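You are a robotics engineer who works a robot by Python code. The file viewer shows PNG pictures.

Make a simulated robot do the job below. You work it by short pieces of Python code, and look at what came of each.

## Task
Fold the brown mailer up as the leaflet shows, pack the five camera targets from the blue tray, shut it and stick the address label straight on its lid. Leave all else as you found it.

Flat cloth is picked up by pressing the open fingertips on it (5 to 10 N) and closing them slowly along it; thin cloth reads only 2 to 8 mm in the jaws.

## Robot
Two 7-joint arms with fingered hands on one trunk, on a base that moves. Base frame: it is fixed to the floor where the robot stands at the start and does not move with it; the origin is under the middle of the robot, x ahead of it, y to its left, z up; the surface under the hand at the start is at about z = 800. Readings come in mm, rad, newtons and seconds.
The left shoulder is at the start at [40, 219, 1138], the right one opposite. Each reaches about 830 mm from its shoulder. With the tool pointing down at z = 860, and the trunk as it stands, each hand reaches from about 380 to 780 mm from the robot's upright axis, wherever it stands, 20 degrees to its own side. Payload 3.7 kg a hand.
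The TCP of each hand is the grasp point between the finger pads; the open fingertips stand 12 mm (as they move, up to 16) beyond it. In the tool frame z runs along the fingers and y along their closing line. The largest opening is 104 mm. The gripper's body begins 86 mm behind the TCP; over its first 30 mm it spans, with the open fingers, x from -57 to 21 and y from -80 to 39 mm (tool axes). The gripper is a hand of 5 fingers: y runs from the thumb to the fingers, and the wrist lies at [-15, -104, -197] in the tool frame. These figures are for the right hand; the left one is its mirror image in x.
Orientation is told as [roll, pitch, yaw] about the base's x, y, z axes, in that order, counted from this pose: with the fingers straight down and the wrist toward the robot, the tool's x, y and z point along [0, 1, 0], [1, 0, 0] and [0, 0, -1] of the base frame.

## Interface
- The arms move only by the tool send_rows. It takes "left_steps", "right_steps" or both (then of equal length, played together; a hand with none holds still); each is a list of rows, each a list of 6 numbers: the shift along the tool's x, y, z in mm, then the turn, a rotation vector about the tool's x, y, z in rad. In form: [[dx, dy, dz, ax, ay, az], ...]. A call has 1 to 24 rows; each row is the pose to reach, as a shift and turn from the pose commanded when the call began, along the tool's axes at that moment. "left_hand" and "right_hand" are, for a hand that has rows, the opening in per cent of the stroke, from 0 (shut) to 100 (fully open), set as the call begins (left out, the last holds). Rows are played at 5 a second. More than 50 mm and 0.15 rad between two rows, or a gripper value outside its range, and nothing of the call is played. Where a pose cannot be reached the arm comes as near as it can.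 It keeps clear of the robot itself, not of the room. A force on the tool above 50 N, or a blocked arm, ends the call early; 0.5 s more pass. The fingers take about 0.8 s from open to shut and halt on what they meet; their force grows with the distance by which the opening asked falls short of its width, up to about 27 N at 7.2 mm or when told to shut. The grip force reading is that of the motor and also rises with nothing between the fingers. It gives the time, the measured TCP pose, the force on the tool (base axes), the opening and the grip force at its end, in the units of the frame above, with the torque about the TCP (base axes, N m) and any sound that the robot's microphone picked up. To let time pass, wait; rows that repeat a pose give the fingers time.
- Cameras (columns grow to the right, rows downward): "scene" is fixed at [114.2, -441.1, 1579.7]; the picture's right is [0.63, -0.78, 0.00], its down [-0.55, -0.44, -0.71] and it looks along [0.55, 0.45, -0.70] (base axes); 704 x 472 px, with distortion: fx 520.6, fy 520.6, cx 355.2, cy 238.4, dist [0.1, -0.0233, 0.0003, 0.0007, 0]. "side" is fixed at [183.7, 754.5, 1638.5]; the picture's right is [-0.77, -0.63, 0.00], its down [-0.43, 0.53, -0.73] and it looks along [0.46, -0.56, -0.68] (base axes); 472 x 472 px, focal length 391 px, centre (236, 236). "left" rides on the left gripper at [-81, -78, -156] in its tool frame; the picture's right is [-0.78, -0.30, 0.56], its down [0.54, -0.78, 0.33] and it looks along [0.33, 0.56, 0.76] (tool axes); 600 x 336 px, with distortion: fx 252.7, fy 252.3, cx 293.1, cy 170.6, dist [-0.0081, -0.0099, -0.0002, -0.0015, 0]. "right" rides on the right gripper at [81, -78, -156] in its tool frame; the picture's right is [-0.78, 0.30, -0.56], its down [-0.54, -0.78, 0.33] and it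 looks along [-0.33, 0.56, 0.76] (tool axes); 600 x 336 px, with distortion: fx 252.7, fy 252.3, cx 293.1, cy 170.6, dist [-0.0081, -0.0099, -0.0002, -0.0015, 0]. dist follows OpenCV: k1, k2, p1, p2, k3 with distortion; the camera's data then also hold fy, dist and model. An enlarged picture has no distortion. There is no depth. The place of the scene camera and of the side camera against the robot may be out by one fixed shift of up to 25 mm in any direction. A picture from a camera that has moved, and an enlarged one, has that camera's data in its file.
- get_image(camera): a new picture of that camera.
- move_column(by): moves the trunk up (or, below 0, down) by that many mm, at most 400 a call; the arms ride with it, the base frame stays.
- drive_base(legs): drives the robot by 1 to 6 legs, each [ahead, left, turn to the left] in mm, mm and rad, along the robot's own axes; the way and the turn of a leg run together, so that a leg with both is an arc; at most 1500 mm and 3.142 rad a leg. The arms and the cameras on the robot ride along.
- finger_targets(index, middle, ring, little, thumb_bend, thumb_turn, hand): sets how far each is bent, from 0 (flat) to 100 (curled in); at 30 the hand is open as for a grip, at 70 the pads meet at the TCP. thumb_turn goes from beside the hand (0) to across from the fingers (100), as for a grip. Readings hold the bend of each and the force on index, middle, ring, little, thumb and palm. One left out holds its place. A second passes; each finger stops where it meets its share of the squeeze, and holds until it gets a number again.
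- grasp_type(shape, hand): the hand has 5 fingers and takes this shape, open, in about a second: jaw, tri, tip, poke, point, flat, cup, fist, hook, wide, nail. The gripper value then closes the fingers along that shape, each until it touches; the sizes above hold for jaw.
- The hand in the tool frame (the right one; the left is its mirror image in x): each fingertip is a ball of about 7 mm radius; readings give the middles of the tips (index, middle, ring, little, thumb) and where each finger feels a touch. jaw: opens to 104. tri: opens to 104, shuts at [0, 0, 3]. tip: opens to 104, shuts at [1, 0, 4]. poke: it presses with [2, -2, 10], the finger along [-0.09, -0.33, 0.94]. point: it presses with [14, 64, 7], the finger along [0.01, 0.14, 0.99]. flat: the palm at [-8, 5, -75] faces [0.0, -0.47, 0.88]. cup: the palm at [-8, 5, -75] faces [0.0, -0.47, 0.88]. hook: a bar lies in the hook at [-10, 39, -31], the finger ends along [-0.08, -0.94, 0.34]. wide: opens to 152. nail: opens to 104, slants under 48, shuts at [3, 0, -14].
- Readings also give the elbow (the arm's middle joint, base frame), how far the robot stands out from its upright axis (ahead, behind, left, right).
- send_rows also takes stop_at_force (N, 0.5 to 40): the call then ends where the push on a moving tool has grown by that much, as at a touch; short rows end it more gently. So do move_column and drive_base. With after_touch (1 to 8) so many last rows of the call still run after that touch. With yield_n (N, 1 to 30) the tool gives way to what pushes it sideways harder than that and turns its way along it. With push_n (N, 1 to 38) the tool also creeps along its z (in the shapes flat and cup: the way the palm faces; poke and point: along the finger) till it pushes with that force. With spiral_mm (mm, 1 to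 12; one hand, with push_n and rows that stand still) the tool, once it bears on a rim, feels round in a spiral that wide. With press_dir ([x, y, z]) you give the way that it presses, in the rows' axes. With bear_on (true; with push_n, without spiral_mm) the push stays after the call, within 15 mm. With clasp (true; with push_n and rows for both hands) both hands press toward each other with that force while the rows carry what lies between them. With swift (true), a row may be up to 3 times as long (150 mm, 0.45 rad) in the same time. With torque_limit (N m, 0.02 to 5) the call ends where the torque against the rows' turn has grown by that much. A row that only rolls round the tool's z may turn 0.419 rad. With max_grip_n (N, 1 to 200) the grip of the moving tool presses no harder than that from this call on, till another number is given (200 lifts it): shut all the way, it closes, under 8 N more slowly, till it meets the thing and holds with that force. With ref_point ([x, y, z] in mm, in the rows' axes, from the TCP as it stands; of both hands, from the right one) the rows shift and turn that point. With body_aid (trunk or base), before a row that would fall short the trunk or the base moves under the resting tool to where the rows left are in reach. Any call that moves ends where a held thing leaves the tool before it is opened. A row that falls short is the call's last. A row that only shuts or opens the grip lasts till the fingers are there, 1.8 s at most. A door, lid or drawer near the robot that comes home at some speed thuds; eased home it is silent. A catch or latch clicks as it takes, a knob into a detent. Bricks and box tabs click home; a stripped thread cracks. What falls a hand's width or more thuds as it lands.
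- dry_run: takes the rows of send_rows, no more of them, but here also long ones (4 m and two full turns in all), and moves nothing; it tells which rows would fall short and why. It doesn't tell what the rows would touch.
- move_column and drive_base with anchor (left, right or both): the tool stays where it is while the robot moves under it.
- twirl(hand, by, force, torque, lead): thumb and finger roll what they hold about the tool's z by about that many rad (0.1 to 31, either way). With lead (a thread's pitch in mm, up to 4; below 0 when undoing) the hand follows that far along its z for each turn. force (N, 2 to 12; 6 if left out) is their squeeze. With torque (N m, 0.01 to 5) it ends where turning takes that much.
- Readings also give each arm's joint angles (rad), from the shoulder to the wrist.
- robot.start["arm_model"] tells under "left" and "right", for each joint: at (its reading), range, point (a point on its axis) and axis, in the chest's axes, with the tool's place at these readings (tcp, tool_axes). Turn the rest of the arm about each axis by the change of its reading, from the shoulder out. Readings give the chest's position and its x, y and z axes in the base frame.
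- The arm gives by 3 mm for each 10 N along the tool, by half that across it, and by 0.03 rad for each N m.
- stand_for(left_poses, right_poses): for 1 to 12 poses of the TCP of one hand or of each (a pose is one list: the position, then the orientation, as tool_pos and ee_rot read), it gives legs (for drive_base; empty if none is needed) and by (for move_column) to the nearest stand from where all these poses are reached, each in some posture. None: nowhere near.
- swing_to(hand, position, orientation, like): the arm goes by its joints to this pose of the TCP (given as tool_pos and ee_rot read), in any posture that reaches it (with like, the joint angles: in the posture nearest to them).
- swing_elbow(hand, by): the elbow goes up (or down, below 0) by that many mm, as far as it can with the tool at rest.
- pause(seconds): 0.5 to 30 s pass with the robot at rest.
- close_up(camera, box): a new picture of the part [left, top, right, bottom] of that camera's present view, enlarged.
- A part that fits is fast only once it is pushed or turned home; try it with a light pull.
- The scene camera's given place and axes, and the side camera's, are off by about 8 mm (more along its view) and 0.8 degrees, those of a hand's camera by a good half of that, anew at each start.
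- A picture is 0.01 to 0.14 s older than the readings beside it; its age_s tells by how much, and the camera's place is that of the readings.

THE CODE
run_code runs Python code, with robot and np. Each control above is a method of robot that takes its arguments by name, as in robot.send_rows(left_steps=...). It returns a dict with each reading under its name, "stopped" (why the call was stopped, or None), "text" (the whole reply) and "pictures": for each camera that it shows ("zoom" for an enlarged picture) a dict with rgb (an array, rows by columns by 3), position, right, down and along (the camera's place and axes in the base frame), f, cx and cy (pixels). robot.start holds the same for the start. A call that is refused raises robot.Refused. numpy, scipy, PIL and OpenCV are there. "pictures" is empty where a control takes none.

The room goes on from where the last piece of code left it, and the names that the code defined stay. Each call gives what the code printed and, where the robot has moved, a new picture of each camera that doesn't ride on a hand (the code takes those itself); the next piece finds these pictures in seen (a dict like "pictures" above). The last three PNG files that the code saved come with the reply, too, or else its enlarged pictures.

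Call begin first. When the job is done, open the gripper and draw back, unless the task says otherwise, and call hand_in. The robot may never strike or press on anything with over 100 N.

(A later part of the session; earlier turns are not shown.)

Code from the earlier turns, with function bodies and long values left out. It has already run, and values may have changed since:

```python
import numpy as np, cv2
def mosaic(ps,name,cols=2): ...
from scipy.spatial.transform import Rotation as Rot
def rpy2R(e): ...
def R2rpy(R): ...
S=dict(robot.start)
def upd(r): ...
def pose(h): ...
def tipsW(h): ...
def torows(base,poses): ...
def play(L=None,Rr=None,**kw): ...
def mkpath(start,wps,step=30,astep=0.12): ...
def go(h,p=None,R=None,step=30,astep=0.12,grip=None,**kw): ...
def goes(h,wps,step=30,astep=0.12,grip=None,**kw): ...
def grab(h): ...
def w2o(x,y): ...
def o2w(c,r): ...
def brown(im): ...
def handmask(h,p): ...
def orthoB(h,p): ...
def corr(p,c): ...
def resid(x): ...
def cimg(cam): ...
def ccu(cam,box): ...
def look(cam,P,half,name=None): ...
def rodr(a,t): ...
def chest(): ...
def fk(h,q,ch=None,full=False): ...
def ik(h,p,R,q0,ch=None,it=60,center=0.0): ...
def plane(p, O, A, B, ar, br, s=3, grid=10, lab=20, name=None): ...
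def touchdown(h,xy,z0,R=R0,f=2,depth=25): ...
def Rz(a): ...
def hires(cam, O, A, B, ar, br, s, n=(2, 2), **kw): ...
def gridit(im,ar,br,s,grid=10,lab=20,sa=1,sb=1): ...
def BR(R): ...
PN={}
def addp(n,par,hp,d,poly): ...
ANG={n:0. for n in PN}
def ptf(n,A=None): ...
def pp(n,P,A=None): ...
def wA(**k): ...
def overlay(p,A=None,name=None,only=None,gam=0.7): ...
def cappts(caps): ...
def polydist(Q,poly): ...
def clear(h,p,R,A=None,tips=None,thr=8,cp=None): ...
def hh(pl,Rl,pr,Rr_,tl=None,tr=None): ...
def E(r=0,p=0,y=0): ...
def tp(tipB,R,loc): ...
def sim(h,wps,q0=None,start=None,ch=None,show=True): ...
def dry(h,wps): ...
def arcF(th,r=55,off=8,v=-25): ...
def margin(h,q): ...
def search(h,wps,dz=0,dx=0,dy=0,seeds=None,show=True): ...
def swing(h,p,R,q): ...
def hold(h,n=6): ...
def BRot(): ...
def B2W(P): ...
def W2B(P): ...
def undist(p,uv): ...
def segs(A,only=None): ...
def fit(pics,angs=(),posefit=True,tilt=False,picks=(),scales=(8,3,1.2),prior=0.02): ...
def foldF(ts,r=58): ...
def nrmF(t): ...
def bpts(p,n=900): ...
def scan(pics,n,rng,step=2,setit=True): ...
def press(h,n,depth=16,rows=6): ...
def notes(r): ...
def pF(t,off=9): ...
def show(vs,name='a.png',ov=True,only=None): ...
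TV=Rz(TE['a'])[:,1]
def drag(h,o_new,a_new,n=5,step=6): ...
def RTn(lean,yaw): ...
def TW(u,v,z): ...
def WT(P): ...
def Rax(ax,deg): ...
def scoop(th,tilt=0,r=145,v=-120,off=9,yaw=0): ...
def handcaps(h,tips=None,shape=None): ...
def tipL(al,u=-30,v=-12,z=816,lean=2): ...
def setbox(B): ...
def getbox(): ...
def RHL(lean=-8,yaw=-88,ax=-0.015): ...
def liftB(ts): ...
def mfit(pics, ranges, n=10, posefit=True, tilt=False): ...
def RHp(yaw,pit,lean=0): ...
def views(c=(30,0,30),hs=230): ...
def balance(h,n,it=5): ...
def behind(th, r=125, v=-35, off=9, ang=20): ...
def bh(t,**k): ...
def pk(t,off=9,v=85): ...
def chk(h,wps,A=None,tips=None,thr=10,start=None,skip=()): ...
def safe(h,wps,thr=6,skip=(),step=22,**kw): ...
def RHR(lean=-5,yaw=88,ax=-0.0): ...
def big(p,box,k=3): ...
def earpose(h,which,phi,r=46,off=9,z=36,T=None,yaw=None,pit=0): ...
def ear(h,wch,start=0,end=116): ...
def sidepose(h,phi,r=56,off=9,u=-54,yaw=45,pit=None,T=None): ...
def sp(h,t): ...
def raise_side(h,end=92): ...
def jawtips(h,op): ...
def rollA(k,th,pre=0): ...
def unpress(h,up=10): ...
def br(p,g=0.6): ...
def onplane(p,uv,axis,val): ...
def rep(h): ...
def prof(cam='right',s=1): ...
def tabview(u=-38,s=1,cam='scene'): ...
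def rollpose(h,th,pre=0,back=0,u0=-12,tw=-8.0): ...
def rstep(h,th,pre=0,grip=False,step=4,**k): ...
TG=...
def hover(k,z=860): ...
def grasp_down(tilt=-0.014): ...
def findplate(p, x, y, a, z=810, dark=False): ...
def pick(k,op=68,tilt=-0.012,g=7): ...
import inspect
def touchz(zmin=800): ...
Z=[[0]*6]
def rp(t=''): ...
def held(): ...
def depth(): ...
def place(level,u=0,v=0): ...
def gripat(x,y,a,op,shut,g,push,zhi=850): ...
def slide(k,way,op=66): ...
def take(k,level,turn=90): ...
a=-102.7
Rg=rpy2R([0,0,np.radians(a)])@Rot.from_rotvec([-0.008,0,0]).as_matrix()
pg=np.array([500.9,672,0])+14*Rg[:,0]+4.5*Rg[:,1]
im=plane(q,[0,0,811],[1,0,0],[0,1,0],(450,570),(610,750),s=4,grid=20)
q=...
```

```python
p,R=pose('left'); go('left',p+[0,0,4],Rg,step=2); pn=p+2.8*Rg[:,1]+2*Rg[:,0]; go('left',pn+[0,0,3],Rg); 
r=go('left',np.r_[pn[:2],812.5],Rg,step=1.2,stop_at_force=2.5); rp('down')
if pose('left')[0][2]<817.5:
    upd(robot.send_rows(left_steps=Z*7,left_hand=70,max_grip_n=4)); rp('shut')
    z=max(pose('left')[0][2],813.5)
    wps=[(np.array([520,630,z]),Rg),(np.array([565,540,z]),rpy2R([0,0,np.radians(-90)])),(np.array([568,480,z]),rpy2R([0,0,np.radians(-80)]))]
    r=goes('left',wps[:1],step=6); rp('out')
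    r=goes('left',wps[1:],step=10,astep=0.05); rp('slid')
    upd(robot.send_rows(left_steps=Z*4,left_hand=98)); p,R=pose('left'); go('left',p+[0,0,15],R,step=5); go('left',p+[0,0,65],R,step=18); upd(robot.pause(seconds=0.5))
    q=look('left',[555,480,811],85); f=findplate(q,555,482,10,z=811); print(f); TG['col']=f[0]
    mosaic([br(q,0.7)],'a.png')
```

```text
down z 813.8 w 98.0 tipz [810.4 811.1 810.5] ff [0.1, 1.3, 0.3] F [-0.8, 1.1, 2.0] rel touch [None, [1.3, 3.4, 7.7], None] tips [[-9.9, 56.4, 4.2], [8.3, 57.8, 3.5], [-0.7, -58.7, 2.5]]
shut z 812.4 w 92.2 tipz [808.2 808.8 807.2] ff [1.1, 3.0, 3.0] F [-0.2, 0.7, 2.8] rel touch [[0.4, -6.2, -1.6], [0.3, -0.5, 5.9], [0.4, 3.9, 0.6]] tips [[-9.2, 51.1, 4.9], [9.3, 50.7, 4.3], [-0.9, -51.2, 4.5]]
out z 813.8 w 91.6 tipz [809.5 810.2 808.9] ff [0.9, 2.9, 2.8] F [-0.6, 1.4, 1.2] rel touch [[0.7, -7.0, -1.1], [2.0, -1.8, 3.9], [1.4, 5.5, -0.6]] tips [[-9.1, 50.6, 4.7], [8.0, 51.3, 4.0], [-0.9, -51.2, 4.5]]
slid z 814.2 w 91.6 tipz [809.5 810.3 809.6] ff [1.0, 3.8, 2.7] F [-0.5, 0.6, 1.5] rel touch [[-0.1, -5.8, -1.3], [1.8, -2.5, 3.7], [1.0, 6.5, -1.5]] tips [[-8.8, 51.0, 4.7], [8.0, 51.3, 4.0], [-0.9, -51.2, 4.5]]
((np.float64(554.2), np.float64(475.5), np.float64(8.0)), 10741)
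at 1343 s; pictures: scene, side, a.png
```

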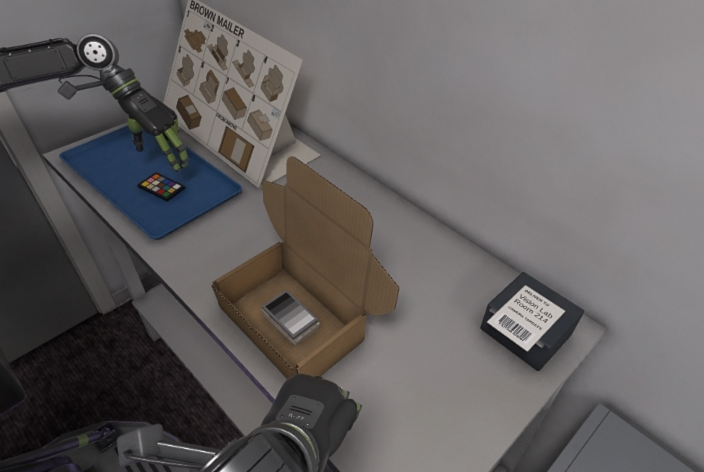

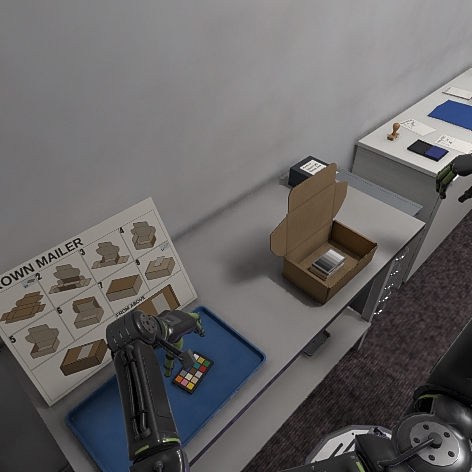

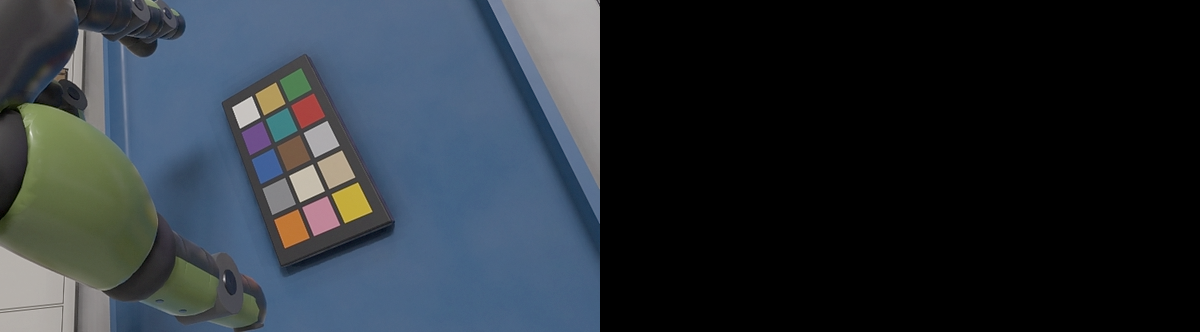

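```python
im=take('col',4,turn=-90)
if im is not None: mosaic([im,br(look('scene',B2W([0,0,70]),170),0.7)],'a.png')
```

```text
STOPPED stopped in row 12 (left hand): the force on the tool changed by as much as was asked; the commanded pose now lies on the row's line, as far along as the tool got
gripped z 813.3 w 90.4 tipz [808.9 809.7 810.2] ff [1.8, 8.7, 6.6] F [0.7, 0.0, 9.5] rel touch [[-0.4, -6.4, -1.3], [0.4, -0.3, 5.7], [-2.3, 2.4, 3.6]] tips [[-8.9, 53.1, 4.8], [8.6, 52.2, 4.1], [-0.1, -50.7, 2.6]]
up z 835.9 w 90.6 tipz [831.3 832.1 831.7] ff [2.0, 2.0, 4.2] F [-0.4, -0.5, -1.2] rel touch [[-0.3, -6.1, -3.6], [0.8, -5.0, -0.3], [-0.9, 6.7, -1.2]] tips [[-8.9, 53.1, 4.8], [8.6, 52.2, 4.1], [-0.9, -48.9, 3.9]]
wait z 835.4 w 88.3 tipz [831.8 831.8 832.2] ff [2.3, 1.7, 4.1] F [0.0, 0.8, -0.5] rel touch [[0.6, -6.0, -2.9], [0.5, -5.4, 0.2], [-0.2, 4.5, -0.9]] tips [[-8.9, 51.8, 4.0], [8.6, 52.2, 4.1], [-0.2, -48.7, 2.8]]
{'hands': 235} every row is in reach
[-2.1, -0.4, -0.7]
[-2.7, 0.6, 0.0]
  STOPPED stopped in row 11 (left hand): the force on the tool changed by as much as was asked; the commanded pose now lies on the row's line, as far along as the tool got
set at [ 0.1  1.  43.1] [0.8, 1.1, 1.6]
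at 1379 s; pictures: scene, side, a.png
```

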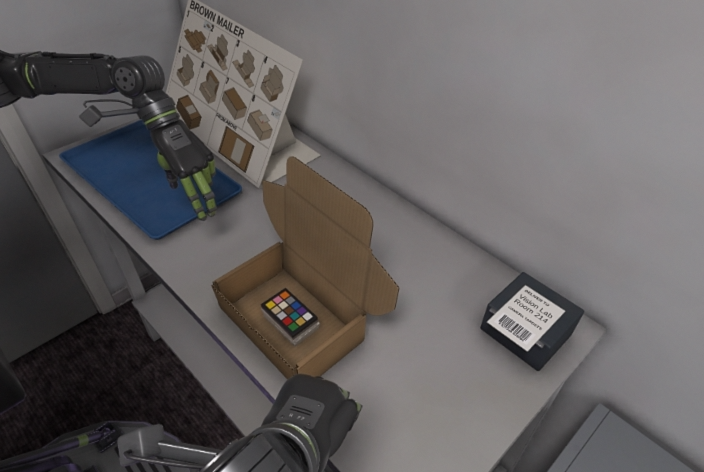

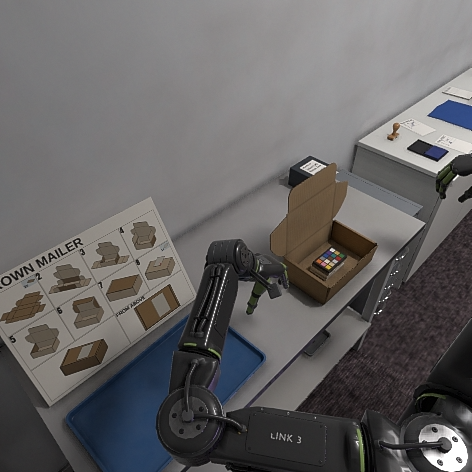

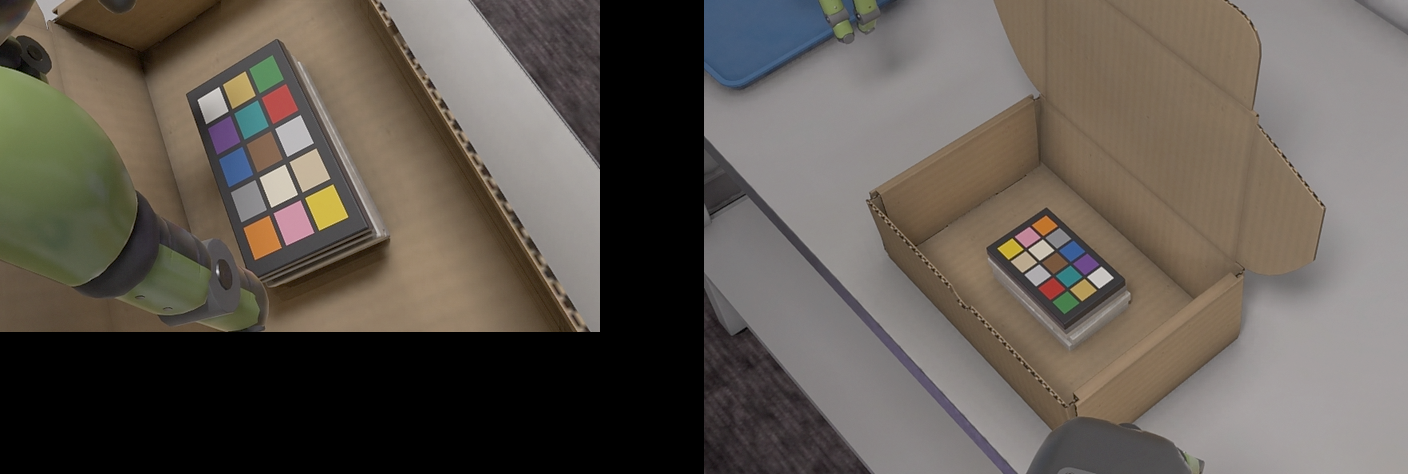

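```python
safe('left',[(np.array([470,330,1000.]),E(0,0,-50)),(np.array([420,470,1020.]),E(-15,0,-10))],astep=0.13,step=30)
def drive_to(x,y,h=None):
    X,Y,H=S['robot x, y, heading']; d=np.array([x-X,y-Y]); c,s=np.cos(H),np.sin(H)
    r=upd(robot.drive_base(legs=[[float(c*d[0]+s*d[1]),float(-s*d[0]+c*d[1]),0.0 if h is None else float(h-H)]])); print(notes(r),S['robot x, y, heading'],r['stopped'])
drive_to(-50,20)
upd(robot.grasp_type(shape='poke',hand='left')); upd(robot.grasp_type(shape='tip',hand='right'))
print(pose('left')[0],pose('right')[0],S['left_fingertips'],S['right_fingertips'],S['chest position'])
v=views((40,0,120),200); fit(v,['F','B','lid','tuck','DL','DR']); show(v)
```

```text
[-50.8, 20.2, -0.128] None
[ 330.3  238.  1017.5] [ 184.8 -479.8 1020.3] [[-1.3, 0.9, 3.3], [9.4, -2.8, -47.2], [25.5, -7.6, -55.2], [37.8, -9.7, -60.5], [-5.2, -2.9, -41.6]] [[0.0, 58.3, 2.0], [-9.4, -3.7, -43.7], [-24.7, -8.4, -51.9], [-36.4, -9.0, -58.6], [0.2, -58.8, 1.7]] [-54.0, 17.8, 1088.3]
  fit o [476.8  -6.9 801. ] a -6.52 tilt [0. 0.] {'F': np.float64(84.8), 'B': np.float64(84.1), 'lid': np.float64(1.2), 'tuck': np.float64(0.3), 'DL': np.float64(1.7), 'DR': np.float64(2.5)} med 1.16 in 0.64
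at 1387 s; pictures: scene, side, a.png
```

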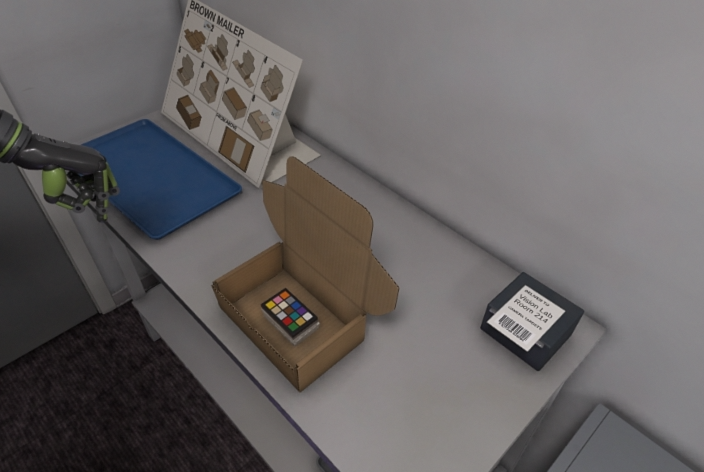

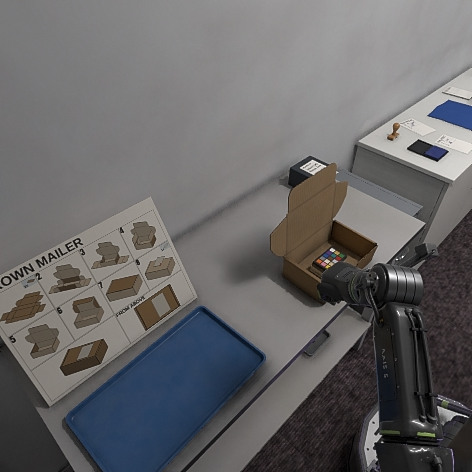

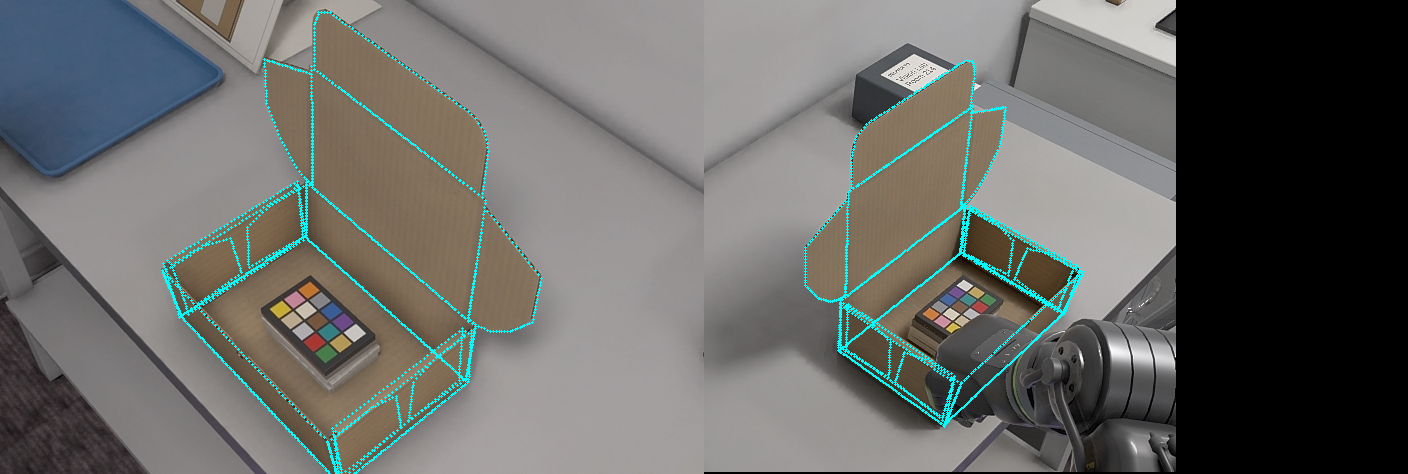

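```python
upd(robot.send_rows(right_steps=Z*4,right_hand=55,max_grip_n=200))
def flap(n,th,d=54,fu=212,off=9,roll=50,yaw=0):
    sg=1 if n=='DL' else -1; h='left' if sg>0 else 'right'
    P=pp(n,[fu,sg*(104+d),-off],wA(**{n:th})); R=E(-sg*roll,0,sg*yaw)
    return P-R@np.array(S[h+'_fingertips'][0]),R
Rh=RHR(-3,88)
wR=[(B2W([-150,-260,200]),E(0,0,50)),(B2W([-50,-30,125]),Rh),(B2W([-46,-30,25]),Rh)]
print(chk('right',wR,thr=8),dry('right',wR))
print(clear('right',B2W([-46,-30,13]),Rh,wA(lid=20,DL=60),thr=40))
p0,R0=flap('DL',0,off=22)
wL=[(B2W([20,260,190]),R0),(p0+BR(np.eye(3))@[0,50,30],R0),(p0,R0)]
print(chk('left',wL,thr=8),dry('left',wL))
arc=[flap('DL',t,d=54 if t<80 else 51) for t in range(0,126,15)]+[flap('DL',125,d=50)]
print(dry('left',wL+arc))
for t,(p,R) in zip(list(range(0,126,15))+[125],arc): print(t,W2B(p).round(),clear('left',p,R,wA(DL=t),thr=8),hh(p,R,B2W([-46,-30,13]),Rh))
```

```text
{'hands': 232} every row is in reach
{'base:i1': 36, 'base:i2': 12, 'base:i3': 0, 'base:m1': 34, 'base:m2': 35, 'base:r1': 38, 'base:r2': 39, 'base:t2': 16, 'base:t3': 1, 'F:i1': 14, 'F:i2': 17, 'F:i3': 19, 'F:m1': 29, 'F:m2': 28, 'F:m3': 29, 'F:palm': 15, 'F:t1': 12, 'F:t2': 15, 'F:t3': 17, 'FER:t1': 25, 'FER:t2': 28, 'FER:t3': 29, 'SR:t1': 26, 'SR:t2': 30, 'SR:t3': 32, 'PR:t1': 22, 'PR:t2': 26, 'IR:t1': 20, 'IR:t2': 24, 'IR:t3': 26, 'table:i1': 38, 'table:i2': 14, 'table:i3': 2, 'table:m1': 36, 'table:m2': 37, 'table:t2': 18, 'table:t3': 3}
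{'hands': 621} every row is in reach
every row is in reach
0 [ 93. 161. 137.] {'DL:i2': 6, 'DL:i3': 1} (179, 'i3', 'palm')
15 [ 79. 162. 138.] {'DL:i3': 1} (173, 'i3', 'palm')
30 [ 65. 158. 139.] {'DL:i3': 1} (164, 'i3', 'palm')
45 [ 52. 152. 140.] {'DL:i3': 1} (154, 'i3', 'palm')
60 [ 42. 142. 141.] {'DL:i3': 1} (141, 'i3', 'palm')
75 [ 35. 130. 142.] {'DL:i3': 1} (128, 'i3', 'palm')
90 [ 33. 116. 142.] {'DL:i3': 1} (116, 'i3', 'palm')
105 [ 33. 103. 142.] {'DL:i3': 1} (104, 'i3', 'palm')
120 [ 36.  89. 142.] {'DL:i2': 8, 'DL:i3': 1} (94, 'i3', 'palm')
125 [ 38.  86. 142.] {'DL:i2': 7, 'DL:i3': 1, 'DL:m1': 6, 'DL:m2': 6} (92, 'i3', 'palm')
at 1391 s; pictures: scene, side
```

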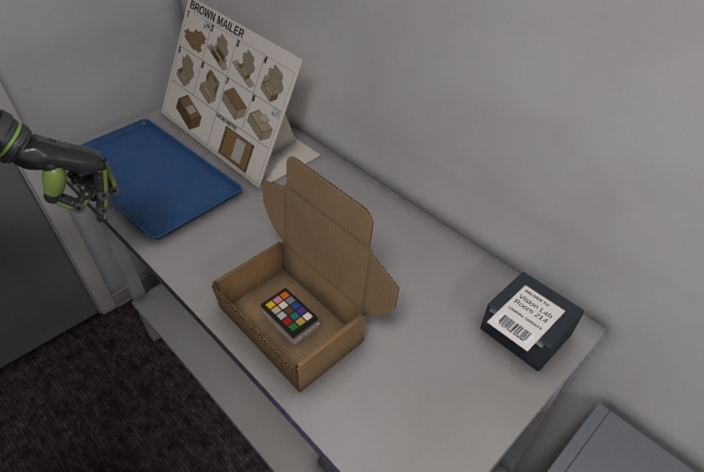

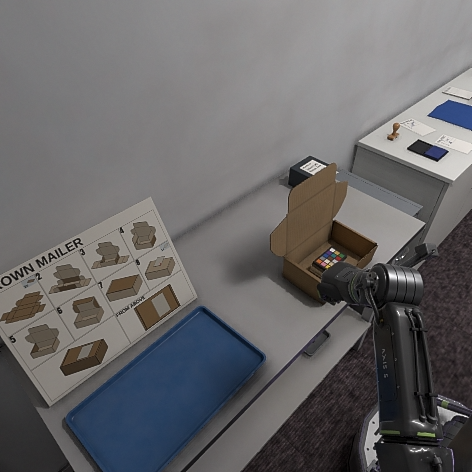

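```python
_clear0=clear
STK=dict(c=np.array([0,0,22.]),h=np.array([30,48,22.]))
def clear(h,p,R,A=None,tips=None,thr=8,cp=None):
    cp=cp if cp else cappts(handcaps(h,tips)); out=_clear0(h,p,R,A,tips,thr,cp)
    P,Rr,N=cp; Bx=W2B(p+P@R.T); d=np.linalg.norm(np.maximum(np.abs(Bx-STK['c'])-STK['h'],0),axis=1)-Rr
    for nm in np.unique(N[d<thr]): out['stack:'+nm]=round(float(d[N==nm].min()))
    return out
upd(robot.grasp_type(shape='point',hand='right')); print(S['right_fingertips'])
tipR=np.array(S['right_fingertips'][0]); cp=cappts(handcaps('right',None)); res=[]
for (u,v) in [(-50,-20),(-50,0),(-50,-40),(-48,-70),(-20,-75),(0,-75),(-50,20)]:
    for yaw in (0,30,60,88):
        for rx in (-20,-10,0,10):
            for ry in (-15,0,15):
                R=E(0,0,yaw)@Rot.from_rotvec(np.radians([rx,ry,0])).as_matrix(); p=tp([u,v,10],R,tipR)
                c={k:x for k,x in clear('right',p,R,wA(lid=20,DL=90),thr=30,cp=cp).items() if not k.startswith(('base','table'))}
                res.append((min(c.values()) if c else 30,u,v,yaw,rx,ry,min(c,key=c.get) if c else ''))
res.sort(reverse=True); print(res[:14])
```

```text
[[14.0, 63.9, -0.8], [-9.6, -8.1, -51.9], [-24.5, -9.1, -59.5], [-38.4, -10.8, -62.9], [19.3, 33.2, -26.5]]
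[(-7, 0, -75, 0, 10, 15, 'stack:t3'), (-7, -48, -70, 60, -10, -15, 'F:i2'), (-7, -48, -70, 60, -20, -15, 'F:i2'), (-7, -48, -70, 30, -20, 15, 'F:i1'), (-7, -50, 20, 60, 10, 0, 'F:i1'), (-7, -50, 20, 60, 0, -15, 'F:i2'), (-7, -50, 20, 30, -20, 0, 'F:i1'), (-7, -50, 0, 60, 10, 0, 'F:i1'), (-7, -50, 0, 60, 0, -15, 'F:i2'), (-7, -50, 0, 30, -20, 0, 'F:i1'), (-7, -50, -20, 60, 10, 0, 'F:i1'), (-7, -50, -20, 60, 0, -15, 'F:i2'), (-7, -50, -20, 30, -20, 0, 'F:i1'), (-7, -50, -40, 60, 10, 0, 'F:i1')]
at 1393 s; pictures: scene, side
```

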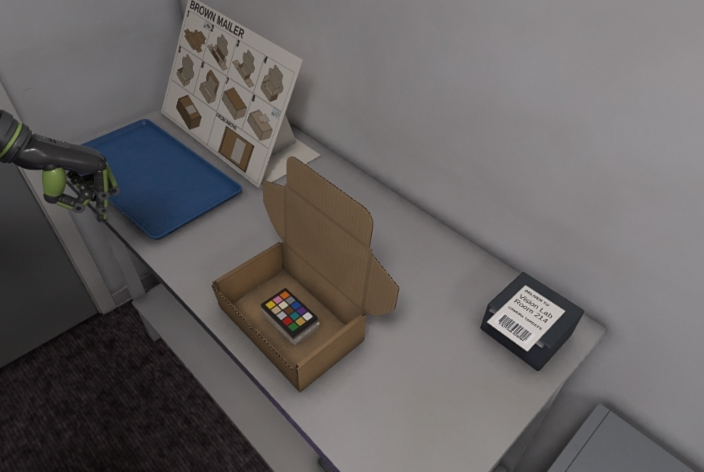

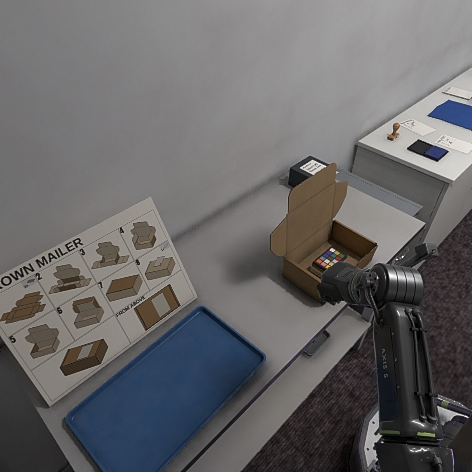

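```python
for c in handcaps('right',None): print([np.round(x,0).tolist() if not isinstance(x,str) else x for x in c])
R=E(0,0,88); p=tp([-50,-20,10],R,tipR); print(clear('right',p,R,thr=12))
```

```text
['i1', [8.0, 32.0, -75.0], [11.0, 56.0, -38.0], 8.0]
['i2', [11.0, 56.0, -38.0], [13.0, 63.0, -14.0], 8]
['i3', [13.0, 63.0, -14.0], [14.0, 64.0, -1.0], 7]
['m1', [-10.0, 38.0, -72.0], [-10.0, 20.0, -32.0], 8.0]
['m2', [-10.0, 20.0, -32.0], [-10.0, -4.0, -39.0], 8]
['m3', [-10.0, -4.0, -39.0], [-10.0, -8.0, -52.0], 7]
['r1', [-27.0, 32.0, -75.0], [-26.0, 13.0, -35.0], 8.0]
['r2', [-26.0, 13.0, -35.0], [-25.0, -9.0, -46.0], 8]
['r3', [-25.0, -9.0, -46.0], [-24.0, -9.0, -60.0], 7]
['l1', [-42.0, 22.0, -85.0], [-40.0, 14.0, -42.0], 8.0]
['l2', [-40.0, 14.0, -42.0], [-39.0, -10.0, -49.0], 8]
['l3', [-39.0, -10.0, -49.0], [-38.0, -11.0, -63.0], 7]
['t1', [3.0, -28.0, -92.0], [10.0, -12.0, -51.0], 13]
['t2', [10.0, -12.0, -51.0], [17.0, 13.0, -28.0], 9]
['t3', [17.0, 13.0, -28.0], [19.0, 33.0, -26.0], 8.0]
['palm', [5.0, 22.0, -82.0], [-3.0, -45.0, -120.0], 16]
['palm', [-17.0, 22.0, -82.0], [-16.0, -45.0, -120.0], 16]
['palm', [-38.0, 22.0, -82.0], [-29.0, -45.0, -120.0], 16]
['wrist', [-15.0, -66.0, -147.0], [-15.0, -104.0, -197.0], 42]
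['cam', [88.0, -88.0, -170.0], [20.0, -95.0, -180.0], 26]
{'base:i2': 11, 'base:i3': 2, 'F:i1': -7, 'F:i2': -7, 'F:i3': 6, 'F:l1': 11, 'F:l2': 8, 'F:l3': 8, 'F:m1': -9, 'F:m2': -6, 'F:m3': -6, 'F:palm': 6, 'F:r1': -3, 'F:r2': -1, 'F:r3': -5, 'F:t1': 7, 'F:t2': -4, 'F:t3': -5, 'PR:l2': 8, 'PR:l3': 9, 'PR:r2': 9, 'PR:r3': 10, 'IR:l2': 8, 'IR:l3': 9, 'IR:r2': 8, 'IR:r3': 9, 'table:i3': 4}
at 1393 s; pictures: none, as the robot has not moved
```

```python
print(ANG); print(W2B(pp('F',PN['F']['poly'])).round()); print(W2B(p).round(1),R.round(2))
print(W2B(p+np.array([[-10,20,-32.],[14,64,-1]])@R.T).round())
```

```text
{'base': 0.0, 'F': np.float64(84.779015103355), 'B': np.float64(84.1138658790445), 'lid': np.float64(1.17325673976337), 'tuck': np.float64(0.2640576038097878), 'FEL': 90, 'BEL': 90, 'SL': np.float64(87.1187596820043), 'PL': 88, 'IL': 93, 'DL': np.float64(1.7069742950539355), 'FER': 90, 'BER': 90, 'SR': np.float64(90.55506045011622), 'PR': 88, 'IR': 93, 'DR': np.float64(2.4688303603026993)}
[[ -72. -112.    0.]
 [ -72.  112.    0.]
 [ -78.  113.   73.]
 [ -78. -112.   73.]]
[-50.  -84.6  20.2] [[-0.62  0.26  0.74]
 [ 0.17  0.97 -0.2 ]
 [-0.77  0.   -0.64]]
[[-65. -62.  48.]
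 [-50. -20.  10.]]
at 1393 s; pictures: none, as the robot has not moved
```

```python
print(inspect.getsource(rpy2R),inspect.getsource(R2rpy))
users=[n for n,f in list(globals().items()) if inspect.isfunction(f) and 'R0' in f.__code__.co_names]; print(users)
R0=np.array([[0,1,0],[1,0,0],[0,0,-1.]])
import builtins
gl=sorted({g for n,f in list(globals().items()) if inspect.isfunction(f) and f.__globals__ is globals() for g in f.__code__.co_names if g in globals() and not inspect.isfunction(globals()[g]) and not inspect.ismodule(globals()[g])}); print(gl)
print(E(0,0,88).round(2),pose('left')[1].round(2))
res=[]
for (u,v) in [(-50,-20),(-50,0),(-50,-40),(-48,-70),(-20,-75),(0,-75),(-50,20)]:
    for yaw in (0,30,60,88):
        for rx in (-20,-10,0,10):
            for ry in (-15,0,15):
                R=E(0,0,yaw)@Rot.from_rotvec(np.radians([rx,ry,0])).as_matrix(); p=tp([u,v,10],R,tipR)
                c={k:x for k,x in clear('right',p,R,wA(lid=20,DL=90),thr=30,cp=cp).items() if not k.startswith(('base','table'))}
                res.append((min(c.values()) if c else 30,u,v,yaw,rx,ry,min(c,key=c.get) if c else ''))
res.sort(reverse=True); print(res[:14])
```

```text
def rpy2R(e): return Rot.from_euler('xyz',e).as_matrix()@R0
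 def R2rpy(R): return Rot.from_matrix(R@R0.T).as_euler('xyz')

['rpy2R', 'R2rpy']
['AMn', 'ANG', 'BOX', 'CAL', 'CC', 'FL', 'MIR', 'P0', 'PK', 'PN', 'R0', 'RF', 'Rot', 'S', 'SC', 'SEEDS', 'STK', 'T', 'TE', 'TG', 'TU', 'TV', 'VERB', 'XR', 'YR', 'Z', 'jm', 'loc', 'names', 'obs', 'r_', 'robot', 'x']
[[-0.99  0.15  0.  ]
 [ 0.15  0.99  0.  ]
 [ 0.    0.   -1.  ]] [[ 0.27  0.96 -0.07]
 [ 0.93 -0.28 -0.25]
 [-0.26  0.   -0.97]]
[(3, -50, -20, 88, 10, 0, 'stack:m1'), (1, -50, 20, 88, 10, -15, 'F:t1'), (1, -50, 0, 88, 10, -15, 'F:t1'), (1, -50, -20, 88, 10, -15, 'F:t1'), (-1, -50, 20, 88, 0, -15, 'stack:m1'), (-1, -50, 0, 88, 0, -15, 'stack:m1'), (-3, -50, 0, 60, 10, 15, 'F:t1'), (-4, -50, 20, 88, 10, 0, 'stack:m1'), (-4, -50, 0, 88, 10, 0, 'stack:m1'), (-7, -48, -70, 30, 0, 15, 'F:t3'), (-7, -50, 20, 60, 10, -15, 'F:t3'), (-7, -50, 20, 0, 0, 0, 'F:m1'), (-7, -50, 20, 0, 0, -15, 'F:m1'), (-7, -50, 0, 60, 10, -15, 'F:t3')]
at 1393 s; pictures: none, as the robot has not moved
```

```python
upd(robot.grasp_type(shape='jaw',hand='right')); upd(robot.send_rows(right_steps=Z*4,right_hand=32))
Rh=RHR(0,90)
def holdwall(h,u,g=15,n=8):
    sg=1 if h=='left' else -1; R=E(0,0,-sg*90)
    safe(h,[(B2W([u,sg*111,105]),R)],step=20); go(h,B2W([u,sg*111,100]),R)
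    r=go(h,B2W([u,sg*111,60]),R,step=5,stop_at_force=3); assert not r['stopped']
    upd(robot.send_rows(**{h+'_steps':Z*6,h+'_hand':0},max_grip_n=g)); rep(h)
    r=upd(robot.send_rows(**{h+'_steps':Z*5},push_n=n)); rep(h); print(W2B(pose(h)[0]).round(1))
safe('right',[(B2W([-150,-280,200]),E(0,0,55)),(B2W([-30,-115,135]),Rh)],step=30)
holdwall('right',-25)
pa,Ra=flap('DL',0,off=22)
wL=[(B2W([20,260,190]),Ra),(pa+BR(np.eye(3))@[0,50,30],Ra),(pa,Ra)]
arc=[flap('DL',t,d=54 if t<80 else 51) for t in range(0,126,15)]
print(dry('left',wL+arc))
safe('left',wL,step=25)
v=views((40,0,120),200); fit(v,['B','lid','DL']); show(v)
```

```text
w 4.9 ff [8.0, 2.9, 2.0, 0.8, 13.1] F [-0.3, 0.2, 0.4] tips [[-13.2, -100.9, 56.9], [-25.5, -121.0, 57.6]] bend [69.0, 70.0, 70.0, 71.0, 66.0]
w 5.0 ff [8.5, 3.1, 2.0, 0.9, 15.6] F [-0.8, -0.1, 8.6] tips [[-13.5, -101.8, 55.6], [-25.9, -121.9, 56.2]] bend [69.0, 70.0, 70.0, 71.0, 66.0]
[ -24.4 -109.9   57.9]
every row is in reach
  fit o [482.9  -9.3 801. ] a -9.98 tilt [0. 0.] {'B': np.float64(84.0), 'lid': np.float64(1.4), 'DL': np.float64(3.1)} med 1.23 in 0.59
at 1412 s; pictures: scene, side, a.png
```

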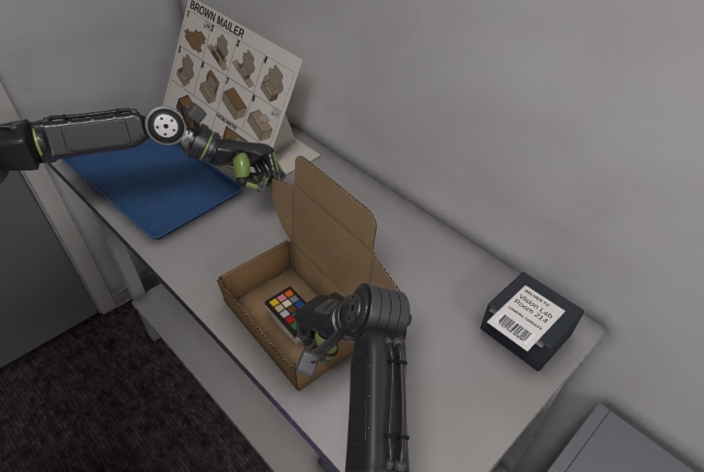

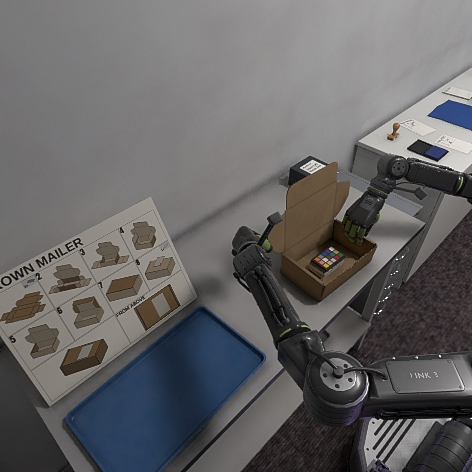

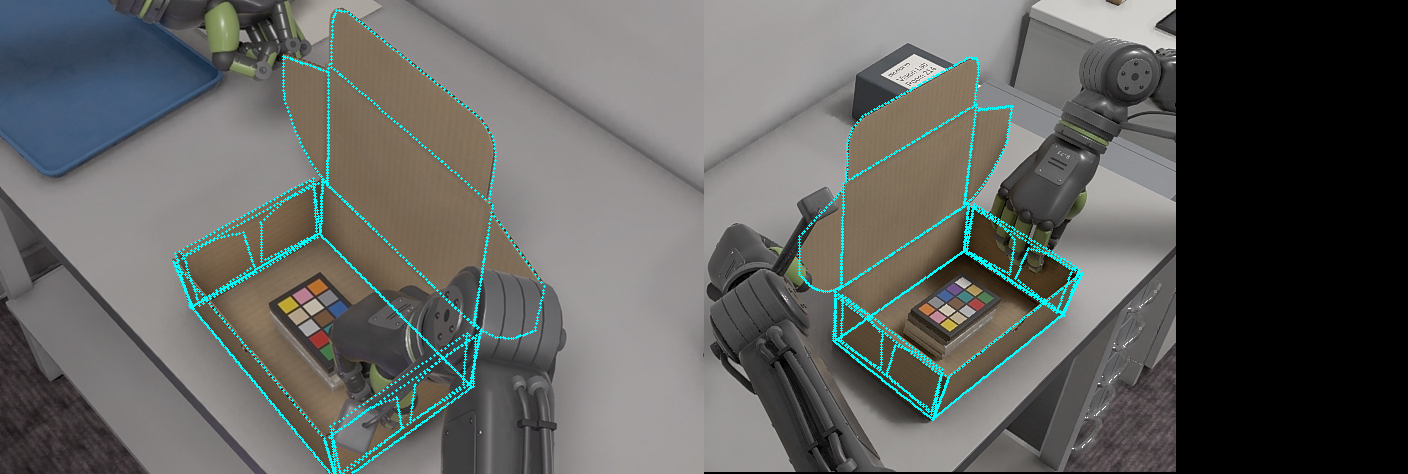

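```python
def inpanel(n,Pw):
    Rp,t=ptf(n); return ((W2B(Pw)-t)@Rp).round(1)
tl=inpanel('DL',tipsW('left')[0]); print(tl,S['left_finger forces'])
assert tl[2]<-5
goes('left',[flap('DL',0,off=14)],step=6)
for t in (15,30,45):
    r=goes('left',[flap('DL',t)],step=5); print(t,S['left_finger forces'][0],S['left_wrist_force'],S['right_wrist_force'])
v=views((40,0,120),200); mfit(v,{'lid':(-5,30),'DL':(0,60)},n=3); show(v)
```

```text
[211.6 164.4  -9.7] [0.0, 0.0, 0.0, 0.1, 0.0, 0.0]
15 0.6 [0.8, -1.0, -0.1] [-2.2, -0.1, 9.4]
30 1.1 [1.8, -0.1, -1.4] [-3.1, -0.5, 8.1]
45 2.0 [1.3, 3.4, 0.9] [-2.1, -1.7, 7.2]
  fit o [482.4 -10.1 801. ] a -10.11 tilt [0. 0.] {'lid': np.float64(15.7), 'DL': np.float64(22.5)} med 1.82 in 0.52
at 1417 s; pictures: scene, side, a.png
```

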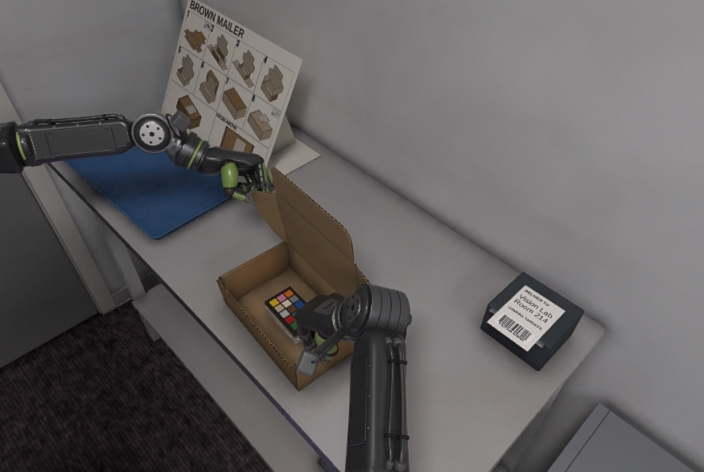

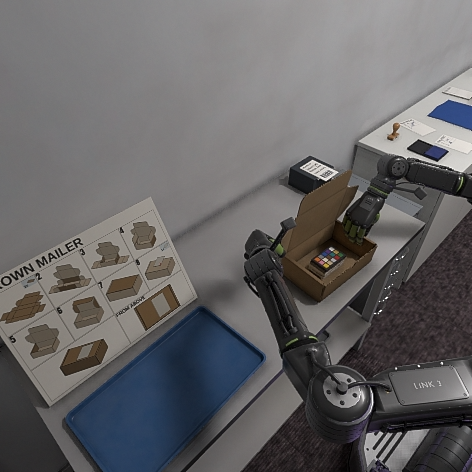

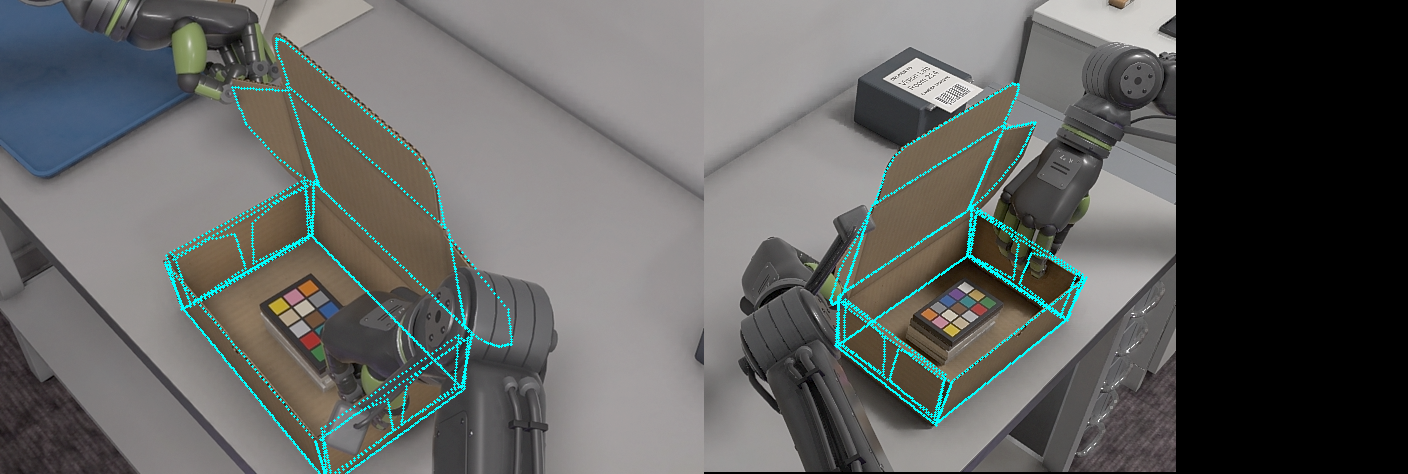

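```python
def flap2(n,th,lid,d=54,fu=212,off=8,roll=50,yaw=0,B=86):
    sg=1 if n=='DL' else -1; h='left' if sg>0 else 'right'
    P=pp(n,[fu,sg*(104+d),-off],wA(**{n:th,'lid':lid,'B':B})); R=E(-sg*roll,0,sg*yaw)
    return P-R@np.array(S[h+'_fingertips'][0]),R
print(inpanel('DL',tipsW('left')[0]))
for t,l in ((35,17),(50,14),(65,10),(80,6)):
    r=goes('left',[flap2('DL',t,l,d=52)],step=5); print(t,S['left_finger forces'][0],S['left_wrist_force'],S['right_wrist_force'],S['right_finger forces'])
v=views((40,0,120),200); mfit(v,{'lid':(-5,35),'DL':(30,100),'B':(83,92)},n=3); show(v); print(inpanel('DL',tipsW('left')[0]))
```

```text
[216.7 152.7  -7.9]
35 4.7 [2.7, 2.0, 2.5] [-3.8, -0.6, 7.0] [7.3, 3.9, 2.5, 0.6, 15.6, 0.0]
50 3.4 [3.2, 0.2, 3.2] [-1.3, -0.8, 7.7] [8.0, 4.1, 1.8, 0.9, 15.6, 0.0]
65 2.7 [2.3, 1.9, 0.0] [-1.5, -2.1, 7.5] [7.6, 3.9, 1.9, 1.1, 15.7, 0.0]
80 2.9 [1.8, 2.2, -0.5] [-2.1, -1.2, 7.1] [7.5, 3.9, 0.9, 0.9, 15.9, 0.0]
  fit o [481.6  -8.8 801. ] a -8.9 tilt [0. 0.] {'lid': np.float64(3.5), 'DL': np.float64(77.5), 'B': np.float64(92.5)} med 1.8 in 0.52
[215.9 142.9  -6.5]
at 1422 s; pictures: scene, side, a.png
```

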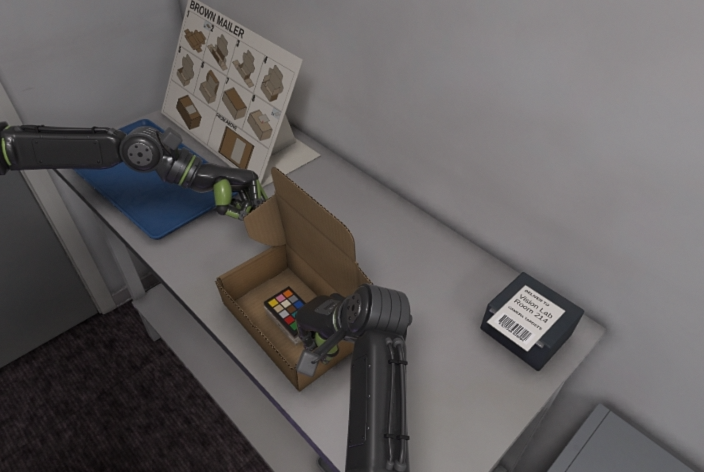

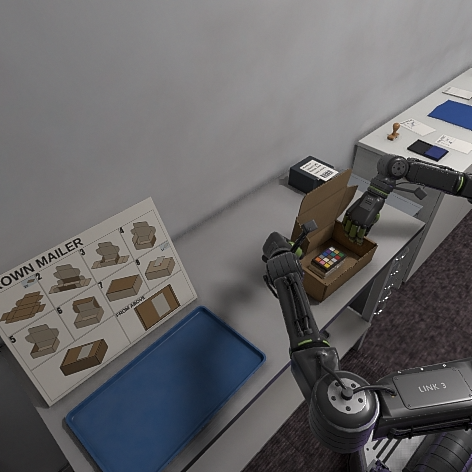

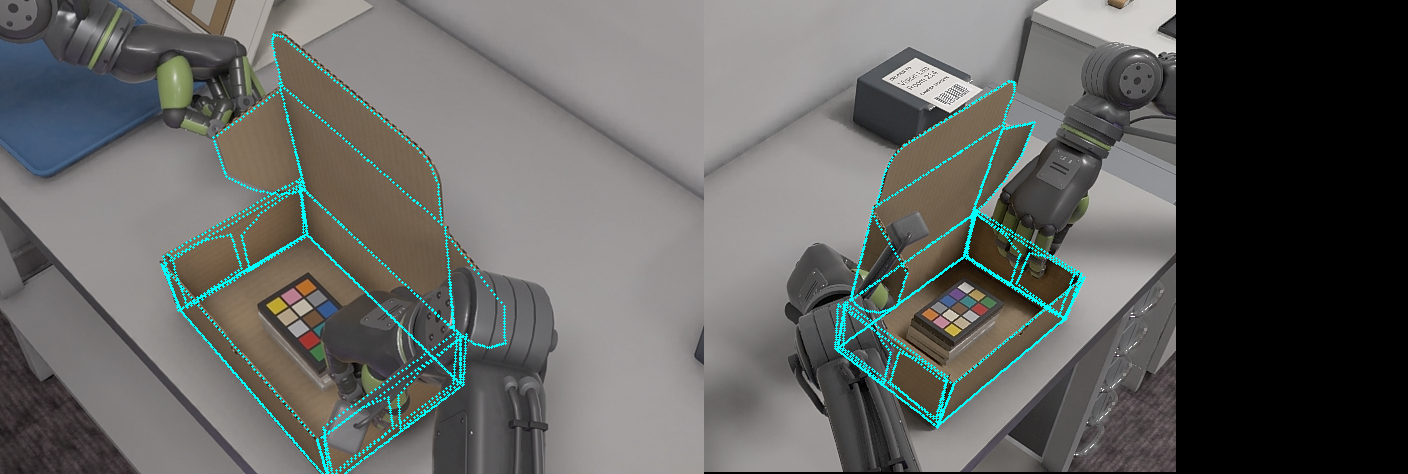

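```python
for t,l in ((92,2),(104,0),(116,0)):
    r=goes('left',[flap2('DL',t,l,d=48,B=88)],step=5); print(t,S['left_finger forces'],S['left_wrist_force'])
v1=views((40,0,120),200); mfit(v1,{'lid':(-12,15),'DL':(95,135),'B':(83,92)},n=3); print(inpanel('DL',tipsW('left')[0])); o1=[overlay(q) for q in v1]
goes('left',[flap2('DL',t,0,d=48,B=87) for t in (100,85)],step=6)
p,R=pose('left'); goes('left',[(p+TV*50+[0,0,15],R),(p+TV*110+[0,0,60],R)],step=15); upd(robot.pause(seconds=1))
v=views((40,0,120),200); mfit(v,{'lid':(-12,15),'DL':(60,110),'B':(83,92)},n=3); mosaic(o1+[overlay(q) for q in v],'a.png')
```

```text
92 [2.5, 0.1, 0.0, 0.1, 0.0, 0.0] [0.2, 3.4, -0.2]
104 [2.3, 0.1, 0.0, 0.0, 0.1, 0.0] [0.5, 2.4, -0.1]
116 [2.2, 0.0, 0.0, 0.1, 0.0, 0.1] [0.9, 2.5, 0.2]
  fit o [483.1  -9.9 801. ] a -9.63 tilt [0. 0.] {'lid': np.float64(0.6), 'DL': np.float64(116.8), 'B': np.float64(90.5)} med 1.45 in 0.58
[215.  151.7  -7.9]
  fit o [483. -10. 801.] a -9.63 tilt [0. 0.] {'lid': np.float64(-0.5), 'DL': np.float64(77.3), 'B': np.float64(89.2)} med 1.25 in 0.59
at 1430 s; pictures: scene, side, a.png
```

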